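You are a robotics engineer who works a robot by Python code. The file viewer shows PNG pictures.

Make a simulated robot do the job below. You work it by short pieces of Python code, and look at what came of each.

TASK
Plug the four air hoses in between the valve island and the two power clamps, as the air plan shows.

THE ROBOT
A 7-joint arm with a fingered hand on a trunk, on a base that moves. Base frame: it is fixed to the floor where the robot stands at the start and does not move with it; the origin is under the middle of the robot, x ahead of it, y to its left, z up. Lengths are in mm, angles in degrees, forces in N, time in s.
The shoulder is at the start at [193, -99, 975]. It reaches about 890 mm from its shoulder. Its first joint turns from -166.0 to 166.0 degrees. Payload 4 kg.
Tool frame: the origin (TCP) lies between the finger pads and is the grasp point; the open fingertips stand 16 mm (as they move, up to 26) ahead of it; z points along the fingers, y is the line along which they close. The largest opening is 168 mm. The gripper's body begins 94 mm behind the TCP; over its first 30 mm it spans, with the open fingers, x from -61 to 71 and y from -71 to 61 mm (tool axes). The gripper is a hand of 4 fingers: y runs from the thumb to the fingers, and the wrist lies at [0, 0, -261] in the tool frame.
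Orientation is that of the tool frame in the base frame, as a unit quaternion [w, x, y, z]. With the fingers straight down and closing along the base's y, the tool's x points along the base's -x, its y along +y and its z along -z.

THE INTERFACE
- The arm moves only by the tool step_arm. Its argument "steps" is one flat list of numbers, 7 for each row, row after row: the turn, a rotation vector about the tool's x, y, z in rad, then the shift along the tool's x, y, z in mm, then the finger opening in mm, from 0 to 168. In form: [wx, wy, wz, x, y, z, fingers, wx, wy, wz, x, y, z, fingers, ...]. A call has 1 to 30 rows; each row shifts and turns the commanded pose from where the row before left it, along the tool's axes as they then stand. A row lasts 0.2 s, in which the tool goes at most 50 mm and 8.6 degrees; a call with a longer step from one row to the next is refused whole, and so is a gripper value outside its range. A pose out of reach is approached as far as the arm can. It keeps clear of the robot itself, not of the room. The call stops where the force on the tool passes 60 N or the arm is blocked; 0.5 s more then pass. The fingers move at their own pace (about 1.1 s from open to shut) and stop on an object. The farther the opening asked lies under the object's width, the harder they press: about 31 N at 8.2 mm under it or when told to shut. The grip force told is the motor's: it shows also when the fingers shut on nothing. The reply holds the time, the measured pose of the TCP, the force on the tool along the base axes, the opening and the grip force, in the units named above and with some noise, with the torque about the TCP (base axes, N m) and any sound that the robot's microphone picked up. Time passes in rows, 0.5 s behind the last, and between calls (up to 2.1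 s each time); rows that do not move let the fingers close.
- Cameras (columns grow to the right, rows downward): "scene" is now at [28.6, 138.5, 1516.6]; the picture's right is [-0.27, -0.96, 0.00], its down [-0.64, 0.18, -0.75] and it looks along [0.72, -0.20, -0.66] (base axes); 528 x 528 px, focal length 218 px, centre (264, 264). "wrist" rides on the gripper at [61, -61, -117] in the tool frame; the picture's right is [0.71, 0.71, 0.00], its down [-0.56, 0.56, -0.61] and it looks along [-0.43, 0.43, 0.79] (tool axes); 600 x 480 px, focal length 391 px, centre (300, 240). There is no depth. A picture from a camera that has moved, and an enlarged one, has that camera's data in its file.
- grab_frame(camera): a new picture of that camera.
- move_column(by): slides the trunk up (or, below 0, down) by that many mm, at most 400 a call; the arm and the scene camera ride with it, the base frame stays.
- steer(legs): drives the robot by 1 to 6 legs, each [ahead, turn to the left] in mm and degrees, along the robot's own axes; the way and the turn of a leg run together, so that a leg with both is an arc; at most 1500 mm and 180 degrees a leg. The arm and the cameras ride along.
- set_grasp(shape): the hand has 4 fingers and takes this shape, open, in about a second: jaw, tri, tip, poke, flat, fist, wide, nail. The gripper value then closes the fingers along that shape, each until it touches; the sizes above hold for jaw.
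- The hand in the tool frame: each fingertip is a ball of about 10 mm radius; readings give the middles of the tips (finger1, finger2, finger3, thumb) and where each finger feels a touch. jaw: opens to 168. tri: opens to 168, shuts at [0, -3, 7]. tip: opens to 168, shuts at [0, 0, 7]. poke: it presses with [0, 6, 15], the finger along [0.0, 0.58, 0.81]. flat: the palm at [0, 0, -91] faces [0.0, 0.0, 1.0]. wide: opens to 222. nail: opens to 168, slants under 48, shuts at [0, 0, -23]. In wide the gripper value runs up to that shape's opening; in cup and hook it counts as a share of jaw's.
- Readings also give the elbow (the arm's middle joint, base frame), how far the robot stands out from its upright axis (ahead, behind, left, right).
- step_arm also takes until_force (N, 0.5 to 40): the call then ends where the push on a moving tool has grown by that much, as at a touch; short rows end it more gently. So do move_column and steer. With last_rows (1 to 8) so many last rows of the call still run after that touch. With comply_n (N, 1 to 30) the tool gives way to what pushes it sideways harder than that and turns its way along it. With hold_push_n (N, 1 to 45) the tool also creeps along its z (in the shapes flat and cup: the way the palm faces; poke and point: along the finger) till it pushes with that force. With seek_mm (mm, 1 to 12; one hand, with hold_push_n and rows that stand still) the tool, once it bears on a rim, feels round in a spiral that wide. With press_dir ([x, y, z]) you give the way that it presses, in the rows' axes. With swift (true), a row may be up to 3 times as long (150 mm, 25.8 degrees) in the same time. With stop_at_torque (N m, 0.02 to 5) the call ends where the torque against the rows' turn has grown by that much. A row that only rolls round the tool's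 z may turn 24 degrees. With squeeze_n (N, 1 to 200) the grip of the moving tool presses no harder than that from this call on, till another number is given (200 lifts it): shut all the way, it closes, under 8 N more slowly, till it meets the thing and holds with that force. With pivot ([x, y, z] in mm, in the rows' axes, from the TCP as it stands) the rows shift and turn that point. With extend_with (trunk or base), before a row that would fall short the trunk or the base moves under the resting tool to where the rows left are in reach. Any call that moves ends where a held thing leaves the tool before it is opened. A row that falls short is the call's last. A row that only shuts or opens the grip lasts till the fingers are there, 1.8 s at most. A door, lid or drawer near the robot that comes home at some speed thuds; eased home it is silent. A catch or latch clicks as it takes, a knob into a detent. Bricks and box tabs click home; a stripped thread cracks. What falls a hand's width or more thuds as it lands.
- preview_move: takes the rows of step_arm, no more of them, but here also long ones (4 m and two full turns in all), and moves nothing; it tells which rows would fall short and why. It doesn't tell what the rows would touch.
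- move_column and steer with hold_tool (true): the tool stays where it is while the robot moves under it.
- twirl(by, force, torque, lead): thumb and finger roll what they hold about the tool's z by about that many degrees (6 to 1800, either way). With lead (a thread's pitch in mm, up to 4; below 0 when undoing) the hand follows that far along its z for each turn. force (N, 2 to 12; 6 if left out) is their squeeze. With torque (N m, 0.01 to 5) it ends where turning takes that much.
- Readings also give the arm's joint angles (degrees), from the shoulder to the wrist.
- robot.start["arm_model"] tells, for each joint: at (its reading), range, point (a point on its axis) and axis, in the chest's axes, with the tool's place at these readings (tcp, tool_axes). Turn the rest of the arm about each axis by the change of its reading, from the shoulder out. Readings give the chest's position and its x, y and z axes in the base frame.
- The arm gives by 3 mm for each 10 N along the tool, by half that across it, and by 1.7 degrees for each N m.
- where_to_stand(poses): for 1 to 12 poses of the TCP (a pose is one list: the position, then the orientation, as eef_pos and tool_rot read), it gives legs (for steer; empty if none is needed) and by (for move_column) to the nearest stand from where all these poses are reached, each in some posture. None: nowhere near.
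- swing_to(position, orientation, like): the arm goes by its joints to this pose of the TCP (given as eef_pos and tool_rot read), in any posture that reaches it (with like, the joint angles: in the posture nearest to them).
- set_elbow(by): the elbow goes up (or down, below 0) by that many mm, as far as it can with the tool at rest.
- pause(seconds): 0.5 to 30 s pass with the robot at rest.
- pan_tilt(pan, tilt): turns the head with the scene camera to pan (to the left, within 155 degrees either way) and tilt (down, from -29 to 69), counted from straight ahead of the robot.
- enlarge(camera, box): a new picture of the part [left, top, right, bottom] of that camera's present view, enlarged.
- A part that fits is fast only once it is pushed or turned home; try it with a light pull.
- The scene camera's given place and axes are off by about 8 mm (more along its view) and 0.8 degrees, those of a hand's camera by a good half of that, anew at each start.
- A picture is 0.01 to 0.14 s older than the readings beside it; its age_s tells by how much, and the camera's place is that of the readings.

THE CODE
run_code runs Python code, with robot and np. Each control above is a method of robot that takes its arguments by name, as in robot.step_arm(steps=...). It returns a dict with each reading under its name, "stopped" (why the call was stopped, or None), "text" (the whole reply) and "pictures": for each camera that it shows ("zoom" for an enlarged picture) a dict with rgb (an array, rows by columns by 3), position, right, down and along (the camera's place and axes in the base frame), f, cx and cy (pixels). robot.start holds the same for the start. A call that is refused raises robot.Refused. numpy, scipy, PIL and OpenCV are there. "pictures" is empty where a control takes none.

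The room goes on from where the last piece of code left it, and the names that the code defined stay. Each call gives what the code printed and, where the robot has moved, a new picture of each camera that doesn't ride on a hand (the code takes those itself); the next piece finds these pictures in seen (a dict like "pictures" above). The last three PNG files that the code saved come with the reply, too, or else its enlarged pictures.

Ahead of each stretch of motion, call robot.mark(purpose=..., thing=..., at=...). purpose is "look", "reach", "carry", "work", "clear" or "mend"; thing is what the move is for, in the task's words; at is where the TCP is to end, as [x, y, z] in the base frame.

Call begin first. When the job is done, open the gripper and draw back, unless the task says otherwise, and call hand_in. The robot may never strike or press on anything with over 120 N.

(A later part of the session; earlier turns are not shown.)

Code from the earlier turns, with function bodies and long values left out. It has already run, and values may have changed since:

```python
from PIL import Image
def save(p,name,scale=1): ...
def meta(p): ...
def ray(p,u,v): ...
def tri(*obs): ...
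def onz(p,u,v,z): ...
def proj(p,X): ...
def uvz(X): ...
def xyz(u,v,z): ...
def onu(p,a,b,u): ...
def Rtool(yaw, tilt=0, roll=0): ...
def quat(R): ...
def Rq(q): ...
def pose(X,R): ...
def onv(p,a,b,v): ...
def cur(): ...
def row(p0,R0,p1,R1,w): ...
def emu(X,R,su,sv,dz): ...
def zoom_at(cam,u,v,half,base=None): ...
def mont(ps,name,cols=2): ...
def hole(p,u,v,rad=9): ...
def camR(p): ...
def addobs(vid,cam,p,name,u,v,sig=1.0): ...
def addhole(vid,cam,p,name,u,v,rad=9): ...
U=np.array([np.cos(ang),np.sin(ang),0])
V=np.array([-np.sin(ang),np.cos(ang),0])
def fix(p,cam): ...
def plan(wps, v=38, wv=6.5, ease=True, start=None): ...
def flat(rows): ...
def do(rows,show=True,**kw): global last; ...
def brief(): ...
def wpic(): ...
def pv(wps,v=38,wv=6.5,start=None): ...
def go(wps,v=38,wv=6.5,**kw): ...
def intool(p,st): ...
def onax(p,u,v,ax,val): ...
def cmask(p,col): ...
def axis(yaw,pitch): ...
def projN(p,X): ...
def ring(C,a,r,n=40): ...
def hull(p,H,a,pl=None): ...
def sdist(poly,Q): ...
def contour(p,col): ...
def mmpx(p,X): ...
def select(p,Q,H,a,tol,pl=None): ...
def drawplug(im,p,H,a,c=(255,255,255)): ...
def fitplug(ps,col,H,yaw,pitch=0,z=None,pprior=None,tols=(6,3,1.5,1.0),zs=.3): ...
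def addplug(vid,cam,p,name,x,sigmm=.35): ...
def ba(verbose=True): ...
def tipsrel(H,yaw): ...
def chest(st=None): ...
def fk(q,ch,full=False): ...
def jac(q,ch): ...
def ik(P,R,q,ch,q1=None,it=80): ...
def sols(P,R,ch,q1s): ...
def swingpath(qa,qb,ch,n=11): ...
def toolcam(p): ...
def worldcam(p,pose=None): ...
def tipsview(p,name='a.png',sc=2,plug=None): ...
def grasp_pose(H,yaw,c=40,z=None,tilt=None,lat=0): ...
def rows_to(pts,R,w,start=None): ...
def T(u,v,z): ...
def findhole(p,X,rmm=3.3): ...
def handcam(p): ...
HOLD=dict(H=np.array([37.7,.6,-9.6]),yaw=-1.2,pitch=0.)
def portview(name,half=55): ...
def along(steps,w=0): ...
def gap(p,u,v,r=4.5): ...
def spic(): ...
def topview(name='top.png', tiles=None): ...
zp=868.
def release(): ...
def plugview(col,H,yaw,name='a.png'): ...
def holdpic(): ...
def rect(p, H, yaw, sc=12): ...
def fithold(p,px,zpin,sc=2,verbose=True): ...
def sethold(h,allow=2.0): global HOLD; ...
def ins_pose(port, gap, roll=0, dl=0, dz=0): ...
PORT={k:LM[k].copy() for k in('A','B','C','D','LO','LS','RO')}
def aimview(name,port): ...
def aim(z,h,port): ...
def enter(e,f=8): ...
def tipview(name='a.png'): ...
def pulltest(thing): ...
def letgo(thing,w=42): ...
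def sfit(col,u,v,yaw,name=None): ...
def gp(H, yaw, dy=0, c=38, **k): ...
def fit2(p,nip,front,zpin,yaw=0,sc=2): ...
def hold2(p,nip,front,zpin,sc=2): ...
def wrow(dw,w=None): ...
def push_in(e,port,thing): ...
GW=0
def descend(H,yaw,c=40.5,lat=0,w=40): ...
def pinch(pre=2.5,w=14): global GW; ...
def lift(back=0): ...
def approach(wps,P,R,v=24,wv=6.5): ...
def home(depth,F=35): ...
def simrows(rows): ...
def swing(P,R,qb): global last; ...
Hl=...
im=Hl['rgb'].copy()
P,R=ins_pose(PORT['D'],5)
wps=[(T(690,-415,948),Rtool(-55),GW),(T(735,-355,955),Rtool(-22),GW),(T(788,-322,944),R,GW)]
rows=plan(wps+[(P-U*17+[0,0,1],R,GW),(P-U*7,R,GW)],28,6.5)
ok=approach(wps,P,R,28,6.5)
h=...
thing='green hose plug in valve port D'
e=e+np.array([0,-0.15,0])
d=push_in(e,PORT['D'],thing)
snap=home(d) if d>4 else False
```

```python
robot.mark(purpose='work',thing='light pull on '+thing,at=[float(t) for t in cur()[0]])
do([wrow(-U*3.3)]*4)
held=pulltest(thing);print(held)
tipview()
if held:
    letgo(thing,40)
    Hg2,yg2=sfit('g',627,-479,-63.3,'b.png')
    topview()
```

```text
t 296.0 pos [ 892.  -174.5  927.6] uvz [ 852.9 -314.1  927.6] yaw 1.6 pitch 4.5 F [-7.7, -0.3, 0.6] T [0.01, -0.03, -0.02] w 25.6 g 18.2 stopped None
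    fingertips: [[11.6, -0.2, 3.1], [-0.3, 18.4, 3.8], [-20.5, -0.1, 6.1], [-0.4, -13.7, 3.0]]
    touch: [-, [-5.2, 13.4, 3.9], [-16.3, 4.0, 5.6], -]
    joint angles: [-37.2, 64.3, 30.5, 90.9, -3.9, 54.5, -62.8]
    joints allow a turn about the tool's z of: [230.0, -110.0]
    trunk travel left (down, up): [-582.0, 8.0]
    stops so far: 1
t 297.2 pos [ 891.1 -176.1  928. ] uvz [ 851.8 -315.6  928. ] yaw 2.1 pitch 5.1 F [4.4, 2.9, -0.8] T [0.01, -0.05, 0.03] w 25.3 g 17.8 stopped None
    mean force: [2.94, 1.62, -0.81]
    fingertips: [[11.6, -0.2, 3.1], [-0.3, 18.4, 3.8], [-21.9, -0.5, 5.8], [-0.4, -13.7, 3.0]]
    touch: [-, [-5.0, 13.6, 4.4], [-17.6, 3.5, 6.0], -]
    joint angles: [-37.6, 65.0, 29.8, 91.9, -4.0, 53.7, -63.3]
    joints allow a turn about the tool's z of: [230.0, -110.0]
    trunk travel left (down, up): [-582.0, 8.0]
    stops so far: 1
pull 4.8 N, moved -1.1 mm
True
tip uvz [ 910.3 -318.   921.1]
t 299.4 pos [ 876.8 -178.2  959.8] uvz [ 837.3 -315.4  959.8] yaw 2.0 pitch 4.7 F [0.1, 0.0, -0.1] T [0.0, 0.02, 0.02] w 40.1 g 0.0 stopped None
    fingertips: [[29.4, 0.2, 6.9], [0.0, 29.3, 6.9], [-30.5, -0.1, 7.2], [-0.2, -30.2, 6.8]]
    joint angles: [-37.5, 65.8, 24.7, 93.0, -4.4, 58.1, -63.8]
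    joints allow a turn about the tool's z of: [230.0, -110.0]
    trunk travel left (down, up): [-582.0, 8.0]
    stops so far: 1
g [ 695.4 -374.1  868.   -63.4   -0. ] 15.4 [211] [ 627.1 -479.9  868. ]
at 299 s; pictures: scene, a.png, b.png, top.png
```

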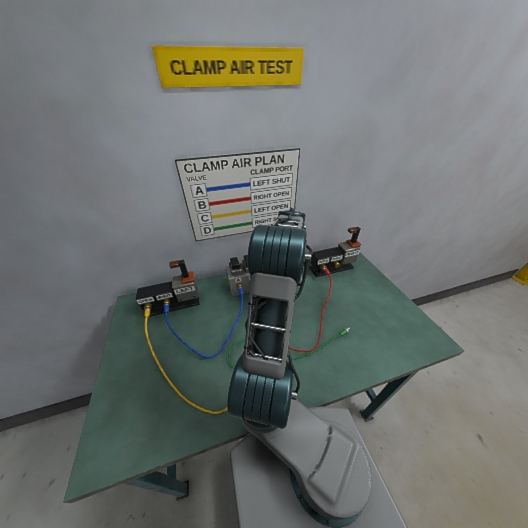

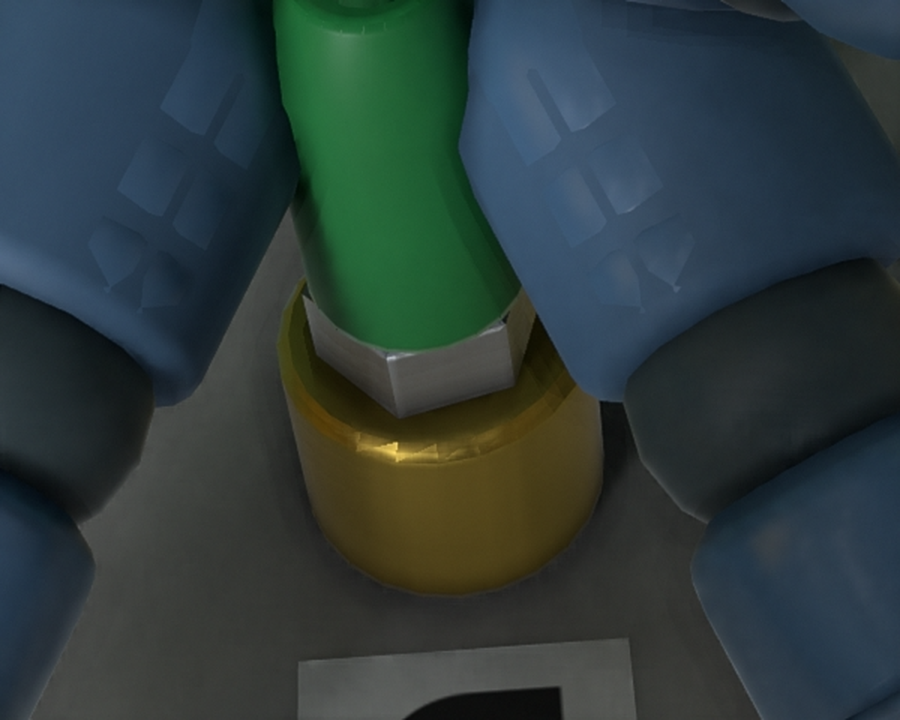

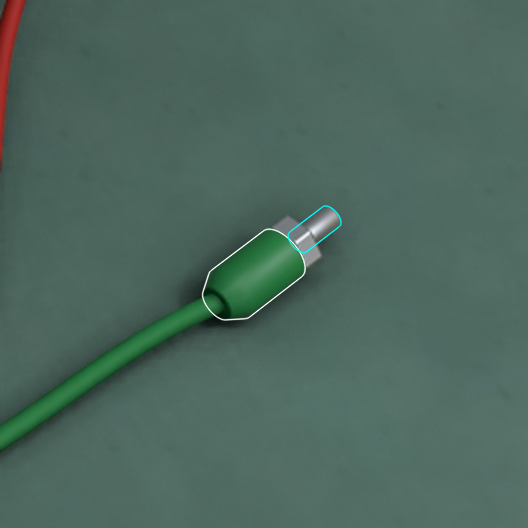

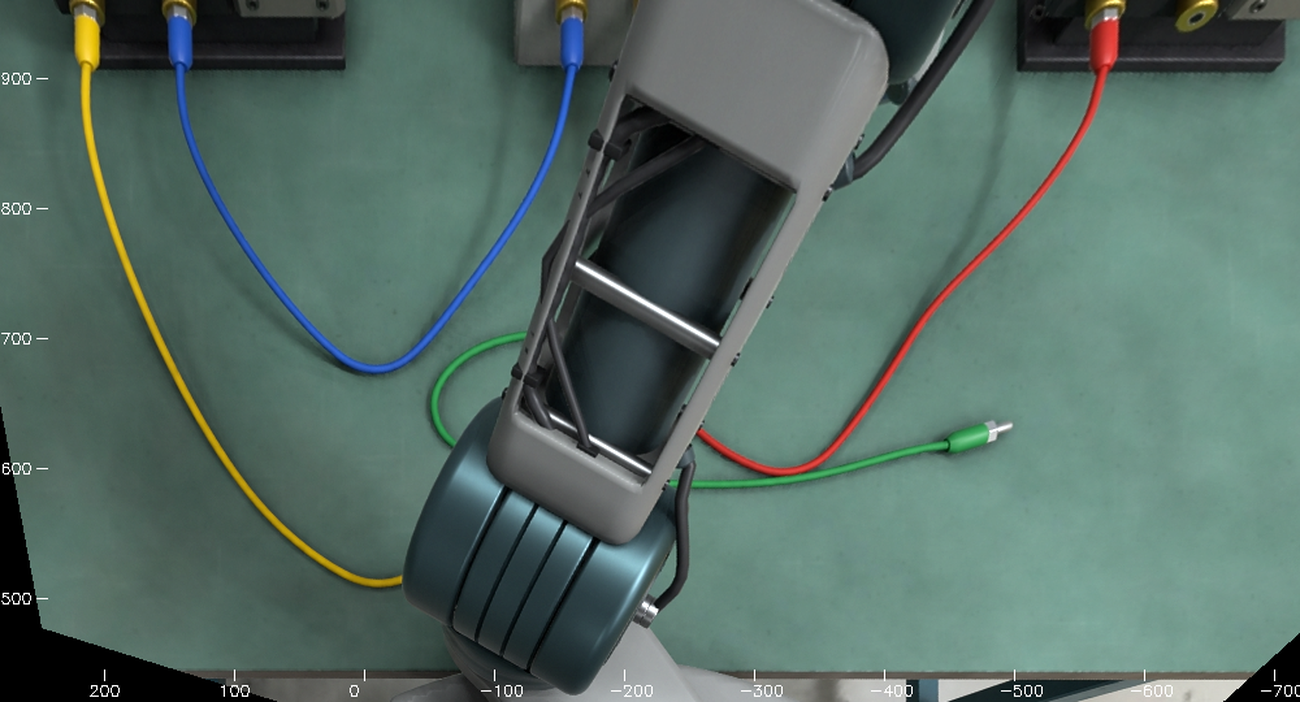

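```python
Pg,Rg=grasp_pose(Hg2,yg2,c=39.5,z=900)
wps=[(T(790,-335,966),Rtool(-7),40),(T(700,-395,952),Rtool(-40),40),(Pg+[0,0,17]+U*10+V*5,Rg,40),(Pg,Rg,40)]
rows=plan(wps,34,7);print(len(rows))
for q,e_,s in simrows(rows)[::3]: print(q,np.round(e_,1))
robot.mark(purpose='reach',thing='second plug of the green hose',at=[float(x) for x in Pg-[0,0,29]])
go(wps,34,7)
Hc,yc=plugview('g',Hg2,yg2,'b.png')
W=wpic();o=worldcam(W)['position'];dd=Hc-o;Hc=o+dd*(zp-o[2])/dd[2];print(Hc,Hc-Hg2)
```

```text
13
[-37.6  66.7  23.7  94.   -3.4  59.1 -63.4] 0.0
[-37.5  73.9  19.  100.3   0.1  60.8 -57. ] 0.0
[-36.5  81.6  16.8 105.6   0.1  57.7 -46.6] 0.0
[-34.1  90.2  15.3 111.3   0.1  53.5 -38.5] 0.0
[-32.3  95.   17.9 114.9   0.1  47.2 -36.6] 0.0
t 302.4 pos [ 678.9 -337.9  905.4] uvz [ 616.5 -441.6  905.4] yaw -63.3 pitch 0.2 F [0.5, -0.8, -0.4] T [-0.02, 0.02, 0.01] w 40.1 g 0.1 stopped None
    fingertips: [[29.4, 0.2, 6.9], [0.0, 29.3, 6.9], [-30.5, -0.1, 7.2], [-0.2, -30.2, 6.8]]
    joint angles: [-29.7, 92.6, 16.6, 117.0, -0.3, 46.3, -36.7]
    joints allow a turn about the tool's z of: [200.0, -130.0]
    trunk travel left (down, up): [-582.0, 8.0]
    stops so far: 1
plug [ 694.7 -373.3  867.1  -65.3    0.1] 33.3 [347] moved [-0.7  0.8 -0.9]
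[ 694.4 -372.6  868. ] [-1.   1.5  0. ]
at 302 s; pictures: scene, b.png
```

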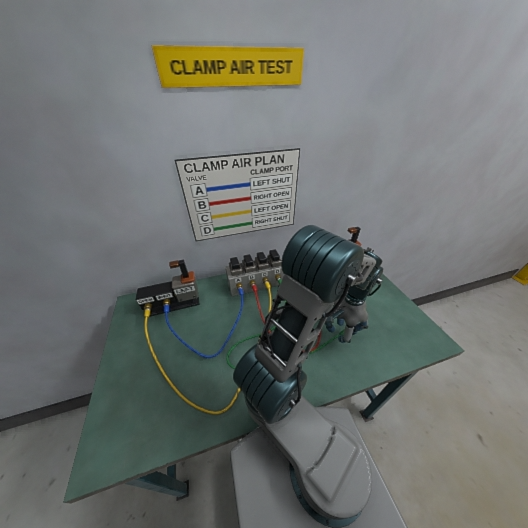

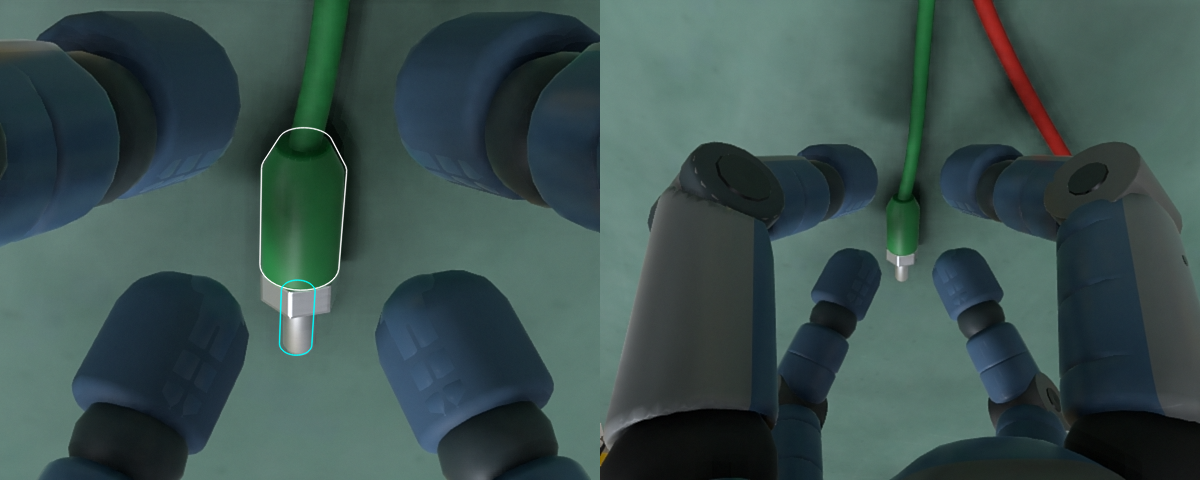

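```python
PORT['RS']=PORT['RO']-65*V
yc=(yc+yg2)/2
descend(Hc,yc,c=39.8)
if cur()[0][2]<880:
    g=pinch();print('g',g)
    if g>=17:
        robot.mark(purpose='carry',thing='second plug of the green hose to RIGHT clamp SHUT port',at=[float(x) for x in PORT['RS']-U*60])
        Hl=lift(0)
print({k:uvz(v) for k,v in PORT.items()})
```

```text
t 305.7 pos [ 678.6 -338.1  876.7] uvz [ 616.2 -441.7  876.7] yaw -64.3 pitch -0.2 F [-0.7, 0.6, 0.5] T [-0.01, 0.0, 0.0] w 40.3 g 0.0 stopped stopped in row 13: the force on the tool changed by as much as was asked; the commanded pose now lies on the row's line, as far along as the tool got
    fingertips: [[29.4, 0.2, 6.9], [0.0, 29.3, 6.9], [-30.5, -0.1, 7.2], [-0.2, -30.2, 6.8]]
    touch: [-, [0.7, 30.9, 17.2], -, -]
    joint angles: [-31.4, 93.8, 21.2, 116.8, 0.3, 42.2, -35.6]
    joints allow a turn about the tool's z of: [200.0, -130.0]
    trunk travel left (down, up): [-580.0, 10.0]
    stops so far: 1
    stopped in row 13: the force on the tool changed by as much as was asked; the commanded pose now lies on the row's line, as far along as the tool got
f1 rearL s 58.6 lat 21.6 dz 1.8
f2 frontL s 17.3 lat 21.4 dz 1.7
f3 frontR s 16.4 lat -20.9 dz 1.5
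th rearR s 59.1 lat -20.8 dz 2.0
t 307.9 pos [ 677.8 -339.8  877.9] uvz [ 615.1 -443.3  877.9] yaw -64.4 pitch 0.3 F [-0.4, -2.0, 5.9] T [-0.14, -0.03, 0.0] w 20.1 g 17.5 stopped None
    mean force: [-0.24, -1.76, 5.77]
    fingertips: [[11.9, 0.7, 3.0], [-0.7, 18.6, 6.5], [-20.4, -0.1, 5.4], [-0.2, -12.6, 2.7]]
    touch: [-, [-3.9, 14.6, 8.2], [-15.9, 4.1, 7.6], -]
    joint angles: [-31.5, 93.8, 21.3, 116.9, 0.6, 41.6, -35.5]
    joints allow a turn about the tool's z of: [200.0, -130.0]
    trunk travel left (down, up): [-580.0, 10.0]
    stops so far: 1
g 17.5
t 309.5 pos [ 678.7 -338.5  918.9] uvz [ 616.2 -442.1  918.9] yaw -64.4 pitch -0.2 F [-0.6, -0.9, -0.2] T [0.0, -0.02, -0.02] w 20.0 g 18.2 stopped None
    fingertips: [[11.9, 0.7, 3.0], [-0.7, 18.6, 6.5], [-20.4, -0.1, 5.4], [-0.2, -12.6, 2.7]]
    touch: [-, [-4.2, 15.4, 8.3], [-15.0, 3.3, 7.0], -]
    joint angles: [-30.5, 93.0, 15.5, 115.2, 0.3, 49.5, -35.7]
    joints allow a turn about the tool's z of: [200.0, -130.0]
    trunk travel left (down, up): [-580.0, 10.0]
    stops so far: 1
{'A': array([ 893.6, -152. ,  921.6]), 'B': array([ 893.4, -206.9,  921.6]), 'C': array([ 893.3, -261.7,  921.6]), 'D': array([ 893.1, -316.5,  921.6]), 'LO': array([894.5, 190.2, 921.6]), 'LS': array([894.5, 124.3, 921.6]), 'RO': array([ 892.6, -528.5,  921.6]), 'RS': array([ 892.6, -593.5,  921.6])}
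at 310 s; pictures: scene, b.png
```

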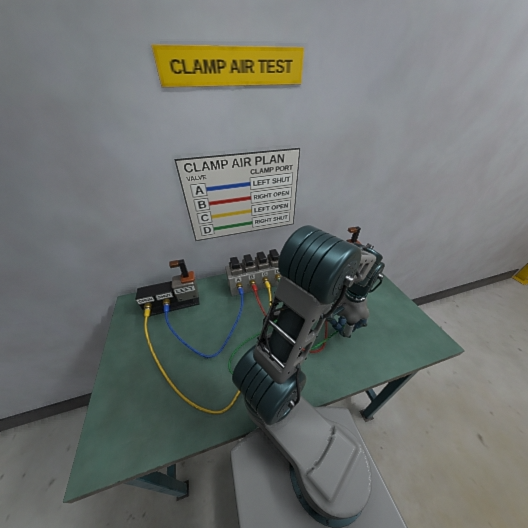

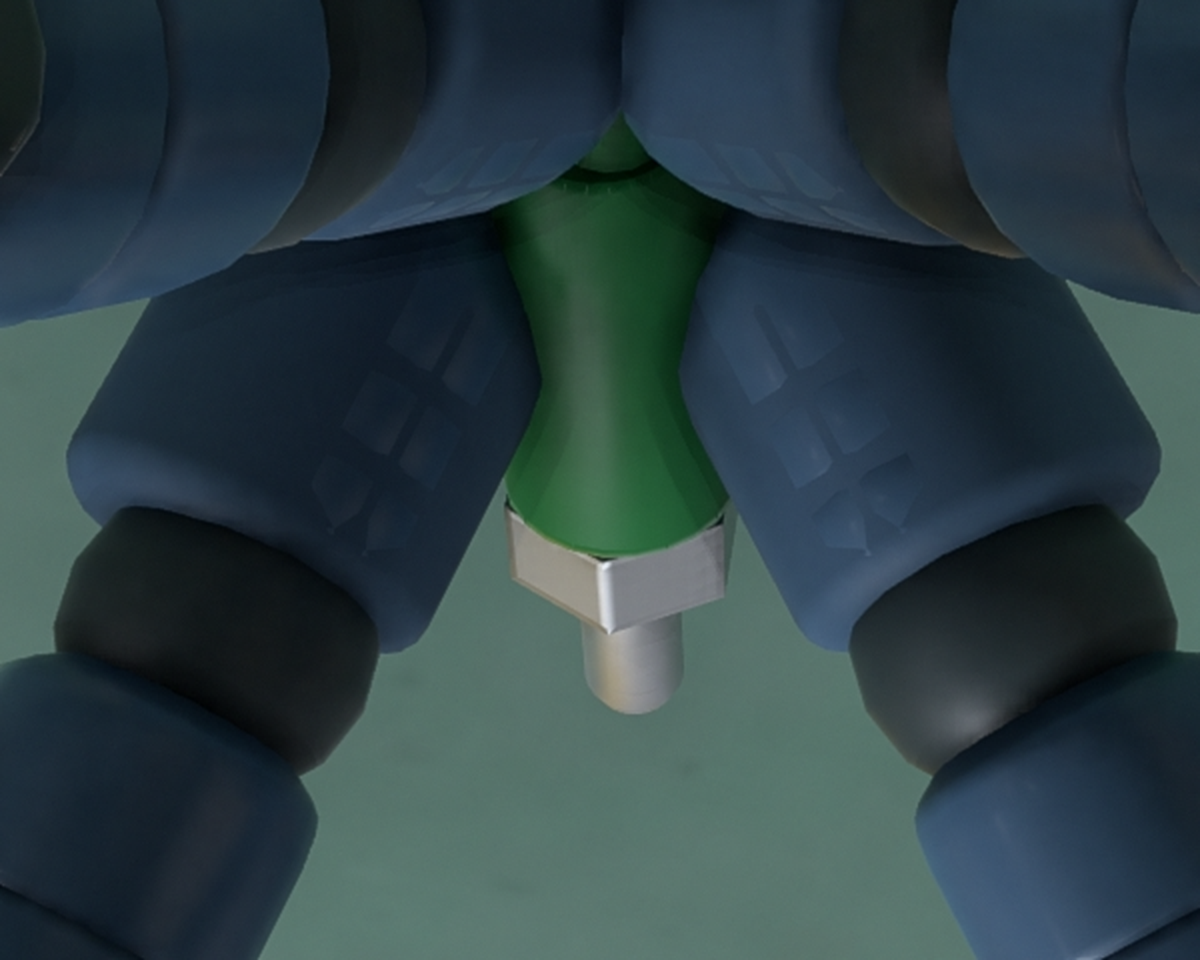

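```python
PORT['RS']=T(894,-595.5,921.6)
h=fithold(Hl,[(635,714),(617,557),(601,183)],-10.4)
sethold(h,2.0)
P,R=ins_pose(PORT['RS'],6,-10)
print(uvz(P),HOLD)
wps=[(T(650,-478,952),Rtool(-50),GW),(T(715,-545,958),Rtool(-20,0,-5),GW),(T(785,-588,944),R,GW)]
rows=plan(wps+[(P-U*17+[0,0,1],R,GW),(P-U*7,R,GW)],24,6);print(len(rows))
ext=rows+rows_to([P+U*k for k in(0,10,20,30,38)],R,GW,start=(P-U*7,R))
print(robot.preview_move(steps=flat(ext))['text'])
for q,e_,s in simrows(ext)[::2]: print(q,np.round(e_,1))
```

```text
H [ 38.3   1.3 -10.7] yaw 3.2 pitch -0.8 tip [ 53.2   2.1 -10.9] res [-1.3 -0.1  2.   0.3 -0.8 -0.1]
[ 834.6 -592.9  931.5] {'H': array([ 38.3,   1.3, -10.7]), 'tip': array([ 53.2,   2.1, -10.9]), 'yaw': np.float64(3.190461064577506), 'pitch': np.float64(-0.7846135175524879)}
16
every row is in reach
fingertips at the last pose, as now bent (base frame): [[945.0, -439.0, 928.0], [966.0, -433.0, 925.0], [970.0, -460.0, 930.0], [947.0, -456.0, 931.0]]
[-29.7  91.9  15.6 113.4   0.3  51.2 -37.6] 0.0
[-26.1  86.9  17.3 105.4  -0.   57.3 -46.2] 0.0
[-22.9  80.7  21.7  98.    2.9  59.7 -57.3] 0.0
[-19.5  74.3  25.9  91.2   6.8  61.3 -69.3] 0.0
[-16.2  68.   29.8  85.2  10.1  61.9 -80.9] 0.0
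[-13.2  62.9  33.5  80.6  11.1  60.1 -91.1] 0.0
[ -10.8   57.9   37.3   76.3   11.3   57.9 -100.1] 0.0
[ -7.5  50.9  43.2  68.8  12.9  59.6 -98.4] 0.0
[ -6.2  48.   45.1  65.7  13.9  61.  -97.8] 0.0
[ -3.9  43.3  47.9  60.8  15.7  63.2 -97.3] 0.0
[ -1.2  38.4  50.6  56.   17.7  65.4 -97.2] 0.0
at 310 s; pictures: scene
```

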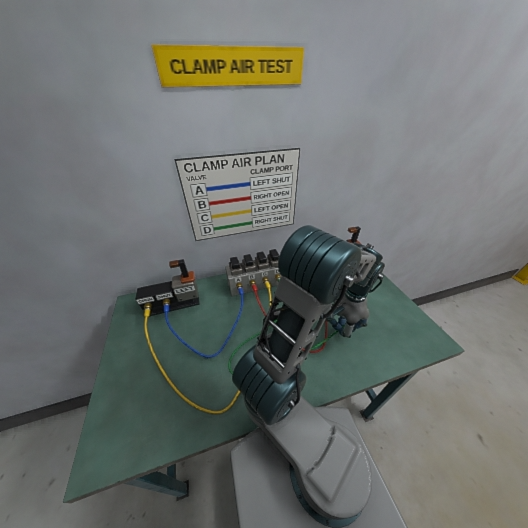

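```python
robot.mark(purpose='carry',thing='second plug of the green hose to RIGHT clamp SHUT port',at=[float(x) for x in P])
ok=approach(wps,P,R,24,6);print(ok)
if ok:
    W,Za,h=aimview('a.png',PORT['RS']);e=aim(Za,h,PORT['RS']);Hl2=holdpic();save(Hl2,'b.png',2);save(W,'c.png')
else: save(holdpic(),'a.png',2)
```

```text
t 314.1 pos [ 915.3 -452.5  932. ] uvz [ 831.7 -592.3  932. ] yaw 6.1 pitch 1.3 F [-0.4, 0.1, -0.6] T [0.03, 0.0, -0.01] w 19.8 g 18.1 stopped None
    fingertips: [[11.9, 0.7, 3.0], [-0.7, 18.6, 6.5], [-20.4, -0.1, 5.4], [0.3, -11.8, 3.7]]
    touch: [-, [-4.3, 15.5, 7.3], [-14.5, 3.6, 6.9], -]
    joint angles: [-6.7, 48.7, 44.9, 66.2, 13.6, 60.7, -97.6]
    joints allow a turn about the tool's z of: [330.0, -80.0]
    trunk travel left (down, up): [-580.0, 10.0]
    stops so far: 1
True
hole-port [-1.1  0.9 -1.5] hole-tip (u,v,z) [ 7.8  0.4 -1.9]
at 314 s; pictures: scene, a.png, b.png, c.png
```

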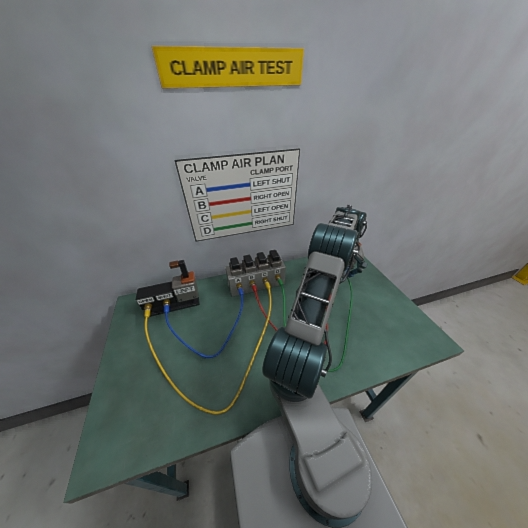

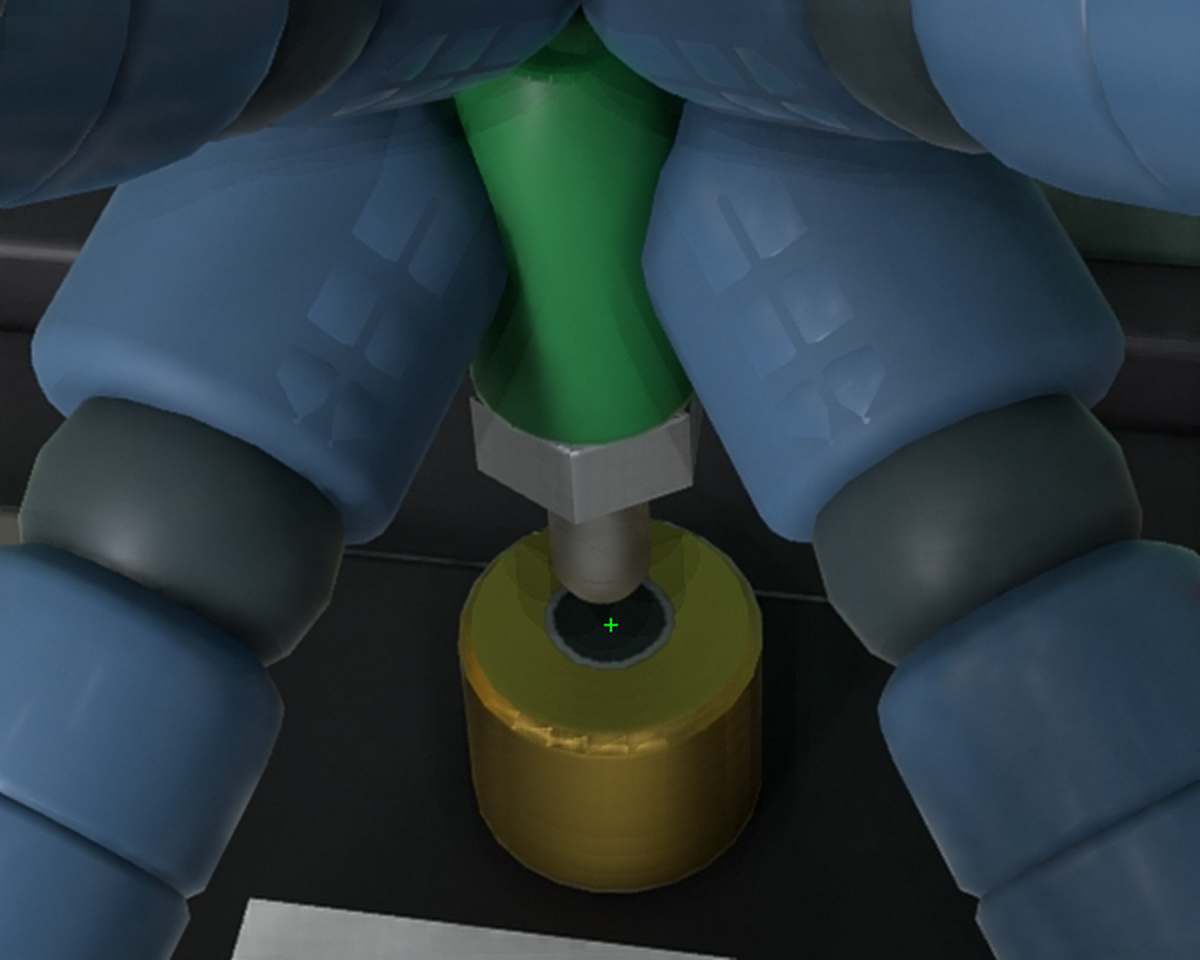

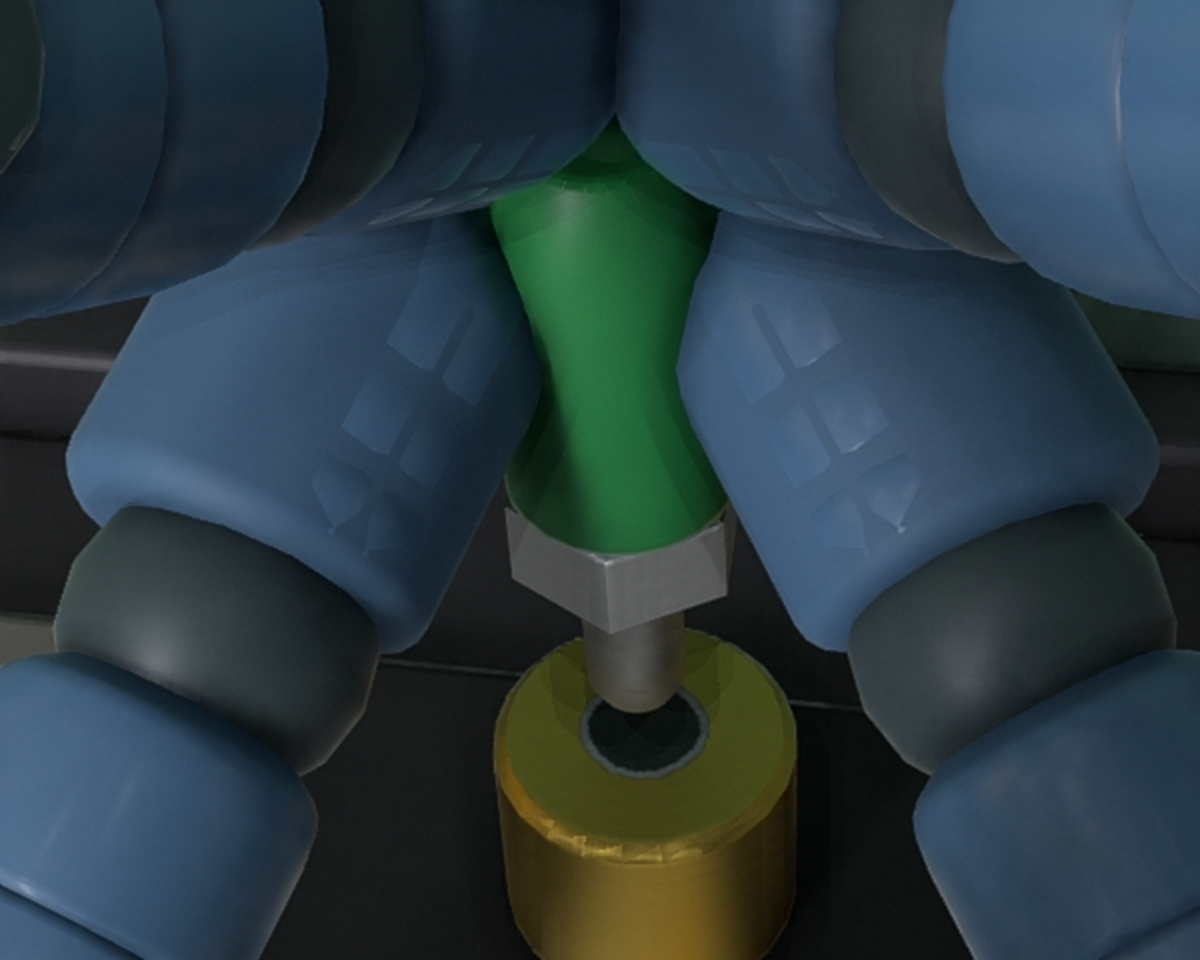

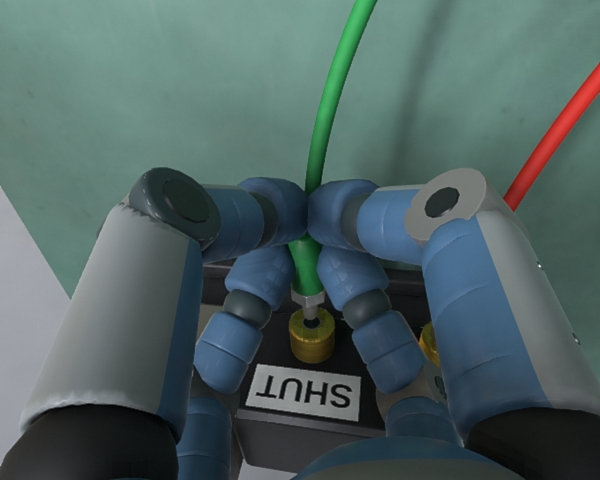

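```python
thing='green hose plug in RIGHT clamp SHUT port'
e=np.array([6.8,0.6,-0.9])
d=push_in(e,PORT['RS'],thing)
snap=home(d) if d>4 else False
print('snap',snap)
tipview()
```

```text
t 316.4 pos [ 931.7 -448.3  932.2] uvz [ 848.6 -590.8  932.2] yaw 6.0 pitch 1.1 F [-4.2, -0.7, 0.1] T [0.05, 0.0, 0.0] w 19.7 g 18.2 stopped None
    fingertips: [[11.9, 0.7, 3.0], [0.2, 18.4, 6.0], [-20.4, -0.1, 5.4], [0.0, -13.4, 3.7]]
    touch: [-, [-3.6, 14.7, 8.1], [-14.7, 4.7, 7.1], -]
    joint angles: [-4.4, 44.5, 47.3, 62.3, 15.0, 62.5, -97.1]
    joints allow a turn about the tool's z of: [330.0, -80.0]
    trunk travel left (down, up): [-580.0, 10.0]
    stops so far: 1
depth 10.1
t 319.9 pos [ 940.3 -448.8  932.8] uvz [ 857.  -592.6  932.8] yaw 5.1 pitch 0.4 F [-35.1, 0.5, -0.7] T [0.03, 0.23, 0.05] w 19.0 g 18.3 stopped None
    fingertips: [[10.1, 0.0, 1.9], [0.1, 17.8, 5.4], [-18.9, -0.3, 6.1], [-0.3, -10.9, 2.3]]
    touch: [-, [-4.2, 13.9, 7.7], [-15.1, 3.7, 6.6], -]
    joint angles: [-1.0, 38.9, 50.1, 57.6, 18.1, 65.8, -97.2]
    joints allow a turn about the tool's z of: [320.0, -80.0]
    trunk travel left (down, up): [-580.0, 10.0]
    heard: snap
    stops so far: 1
snap True
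tip uvz [ 910.2 -596.   922. ]
at 320 s; pictures: scene, a.png
```

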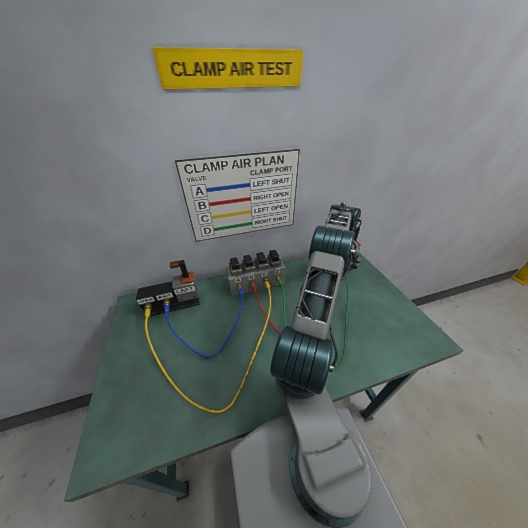

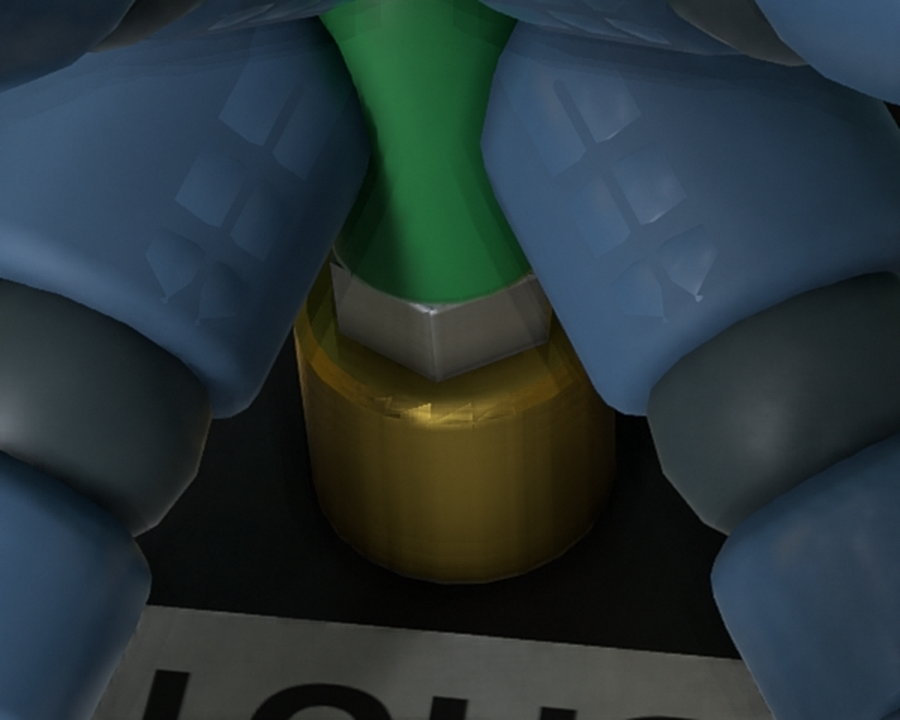

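```python
robot.mark(purpose='work',thing='light pull on '+thing,at=[float(t) for t in cur()[0]])
do([wrow(-U*3.3)]*4)
held=pulltest(thing);print(held)
tipview()
if held:
    letgo(thing,40)
    save(wpic(),'b.png')
```

```text
t 320.9 pos [ 939.8 -448.   931.9] uvz [ 856.6 -591.7  931.9] yaw 5.8 pitch 1.1 F [-7.9, 0.0, 1.3] T [0.03, 0.03, -0.02] w 19.1 g 18.3 stopped None
    fingertips: [[10.1, 0.0, 1.9], [-0.6, 17.1, 6.2], [-18.9, -0.3, 6.1], [-0.3, -10.9, 2.3]]
    touch: [-, [-4.2, 13.6, 8.7], [-14.4, 4.7, 7.5], -]
    joint angles: [-2.7, 41.7, 48.4, 60.4, 16.0, 63.6, -96.8]
    joints allow a turn about the tool's z of: [320.0, -80.0]
    trunk travel left (down, up): [-580.0, 10.0]
    stops so far: 1
t 322.1 pos [ 939.2 -448.7  931.5] uvz [ 855.9 -592.3  931.5] yaw 6.5 pitch 1.7 F [6.6, 0.3, -1.4] T [0.01, -0.08, -0.03] w 18.8 g 17.8 stopped None
    mean force: [5.67, -0.79, -1.08]
    fingertips: [[10.1, 0.0, 1.9], [-0.6, 17.1, 6.2], [-19.4, -0.7, 5.9], [-0.3, -10.9, 2.3]]
    touch: [-, [-2.6, 13.9, 7.8], [-15.7, 3.1, 7.4], -]
    joint angles: [-3.7, 43.2, 47.4, 62.0, 14.8, 62.3, -96.5]
    joints allow a turn about the tool's z of: [330.0, -80.0]
    trunk travel left (down, up): [-580.0, 10.0]
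    stops so far: 1
pull 6.6 N, moved -0.7 mm
True
tip uvz [ 909.4 -594.7  922. ]
t 324.9 pos [ 926.9 -450.1  963.4] uvz [ 843.5 -591.8  963.4] yaw 5.9 pitch 1.2 F [-0.2, 0.1, -0.1] T [-0.03, 0.03, 0.0] w 40.8 g 0.1 stopped None
    fingertips: [[30.2, -0.7, 7.0], [-0.2, 28.9, 7.1], [-29.6, -0.5, 6.7], [0.4, -29.1, 6.3]]
    joint angles: [-2.9, 42.8, 43.5, 62.7, 17.2, 65.8, -99.1]
    joints allow a turn about the tool's z of: [330.0, -80.0]
    trunk travel left (down, up): [-582.0, 8.0]
    stops so far: 1
at 325 s; pictures: scene, a.png, b.png
```

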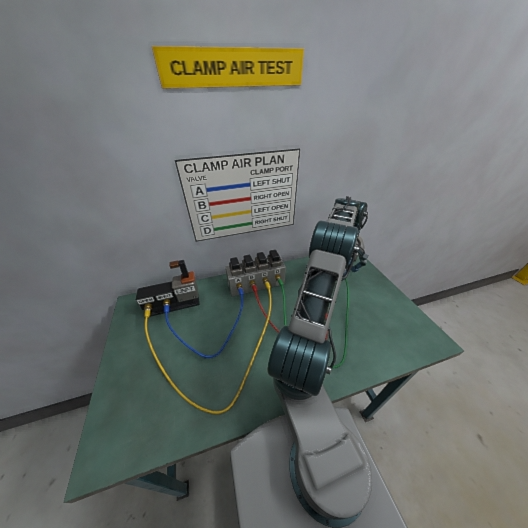

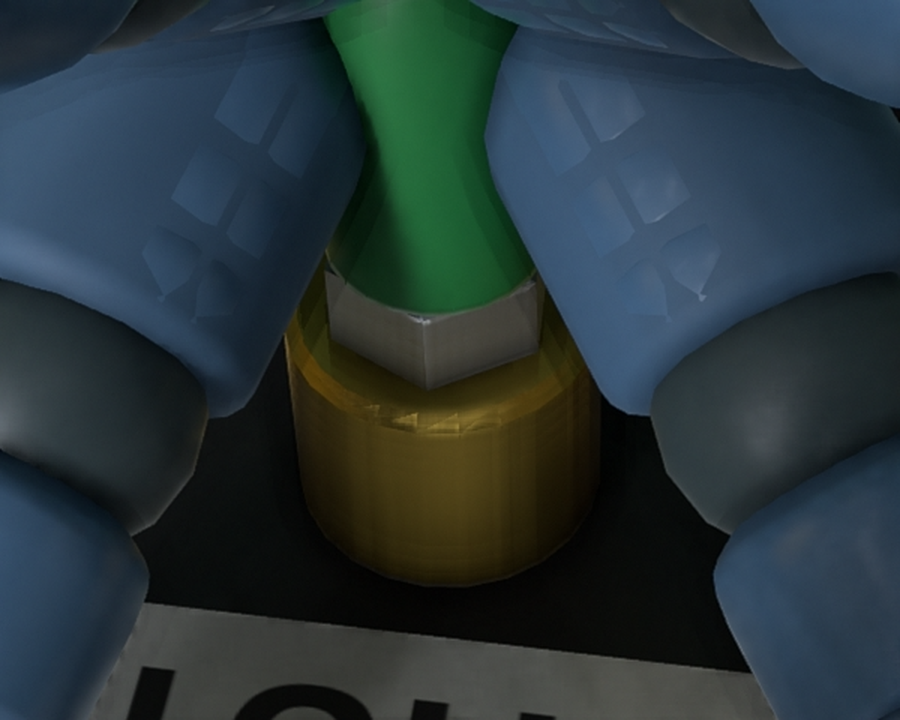

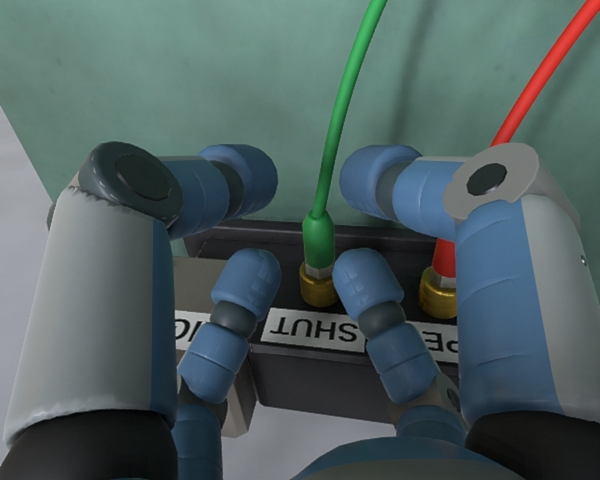

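```python
Pe=T(585,-690,1005)
wps=[(T(780,-600,990),Rtool(0,0,-5),55),(Pe,Rtool(-35),80)]
print(pv(wps,36,6.5))
for q,e_,s in simrows(plan(wps,36,6.5))[::3]: print(q,np.round(e_,1))
robot.mark(purpose='clear',thing='hand away from the air hoses',at=[float(x) for x in Pe])
go(wps,36,6.5)
topview()
Z=[zoom_at('scene',168,290,40),zoom_at('scene',257,275,40),zoom_at('scene',335,255,40),zoom_at('scene',240,197,70)]
a=[np.asarray(z['rgb']) for z in Z]
Image.fromarray(np.vstack([np.hstack(a[:2]),np.hstack(a[2:])])).save('a.png')
```

```text
(10, 'every row is in reach')
[ -3.1  44.5  41.9  63.9  16.3  67.  -98.7] 0.0
[ -3.1  56.2  34.3  70.9   9.8  71.7 -92.9] 0.0
[  0.9  66.1  31.5  73.6   4.   73.6 -84.3] 0.0
[  7.8  68.4  33.3  70.4   0.   76.2 -78.4] 0.0
t 327.3 pos [ 685.7 -588.6 1005. ] uvz [ 583.4 -690.2 1005. ] yaw -34.9 pitch 0.1 F [0.0, -0.2, 0.5] T [0.0, 0.0, 0.02] w 78.7 g 0.1 stopped None
    fingertips: [[48.9, 0.6, 7.2], [0.5, 48.8, 7.1], [-48.9, -0.3, 6.7], [-0.3, -49.0, 6.6]]
    joint angles: [8.8, 67.4, 32.5, 71.4, -0.3, 76.1, -78.2]
    joints allow a turn about the tool's z of: [250.0, -90.0]
    trunk travel left (down, up): [-582.0, 8.0]
    stops so far: 1
at 327 s; pictures: scene, top.png, a.png
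```

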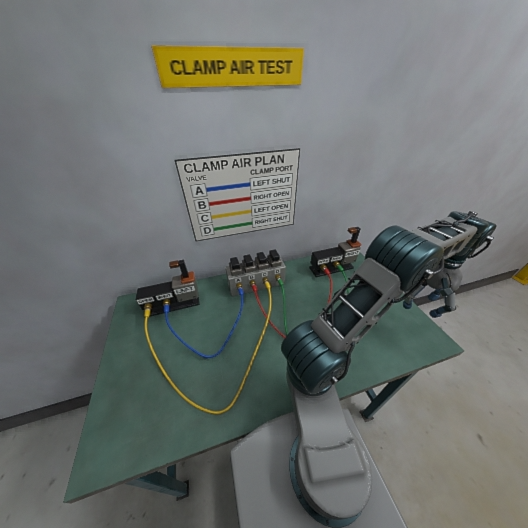

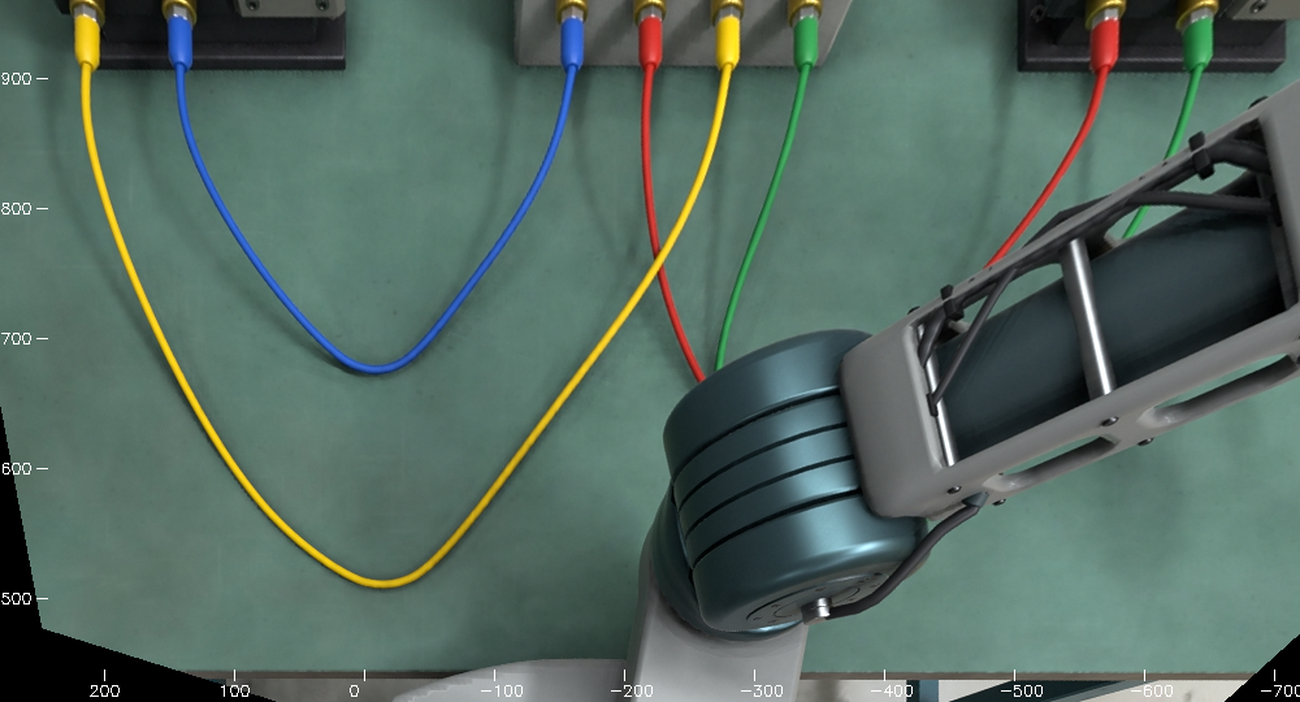

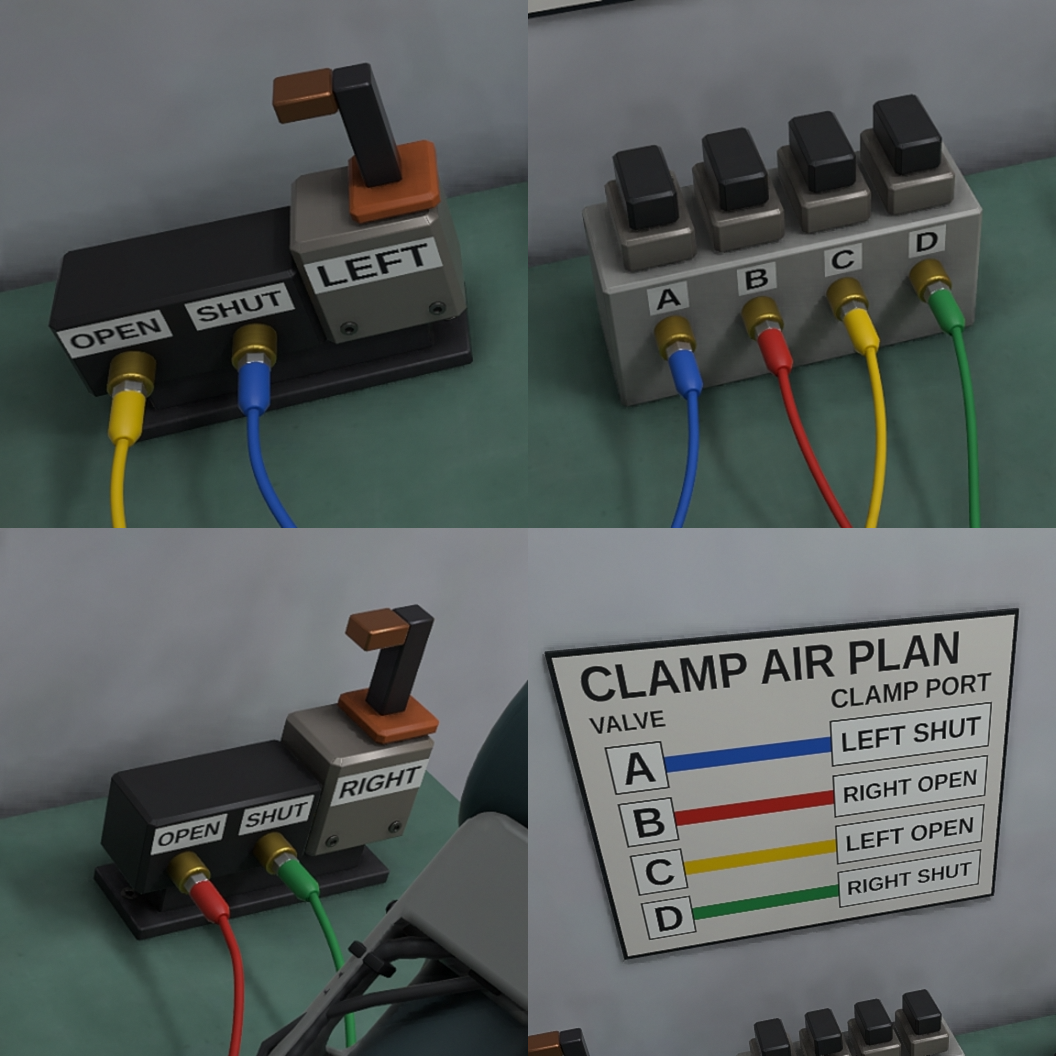

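Request:
hand_in()

```text
Handed in.
```

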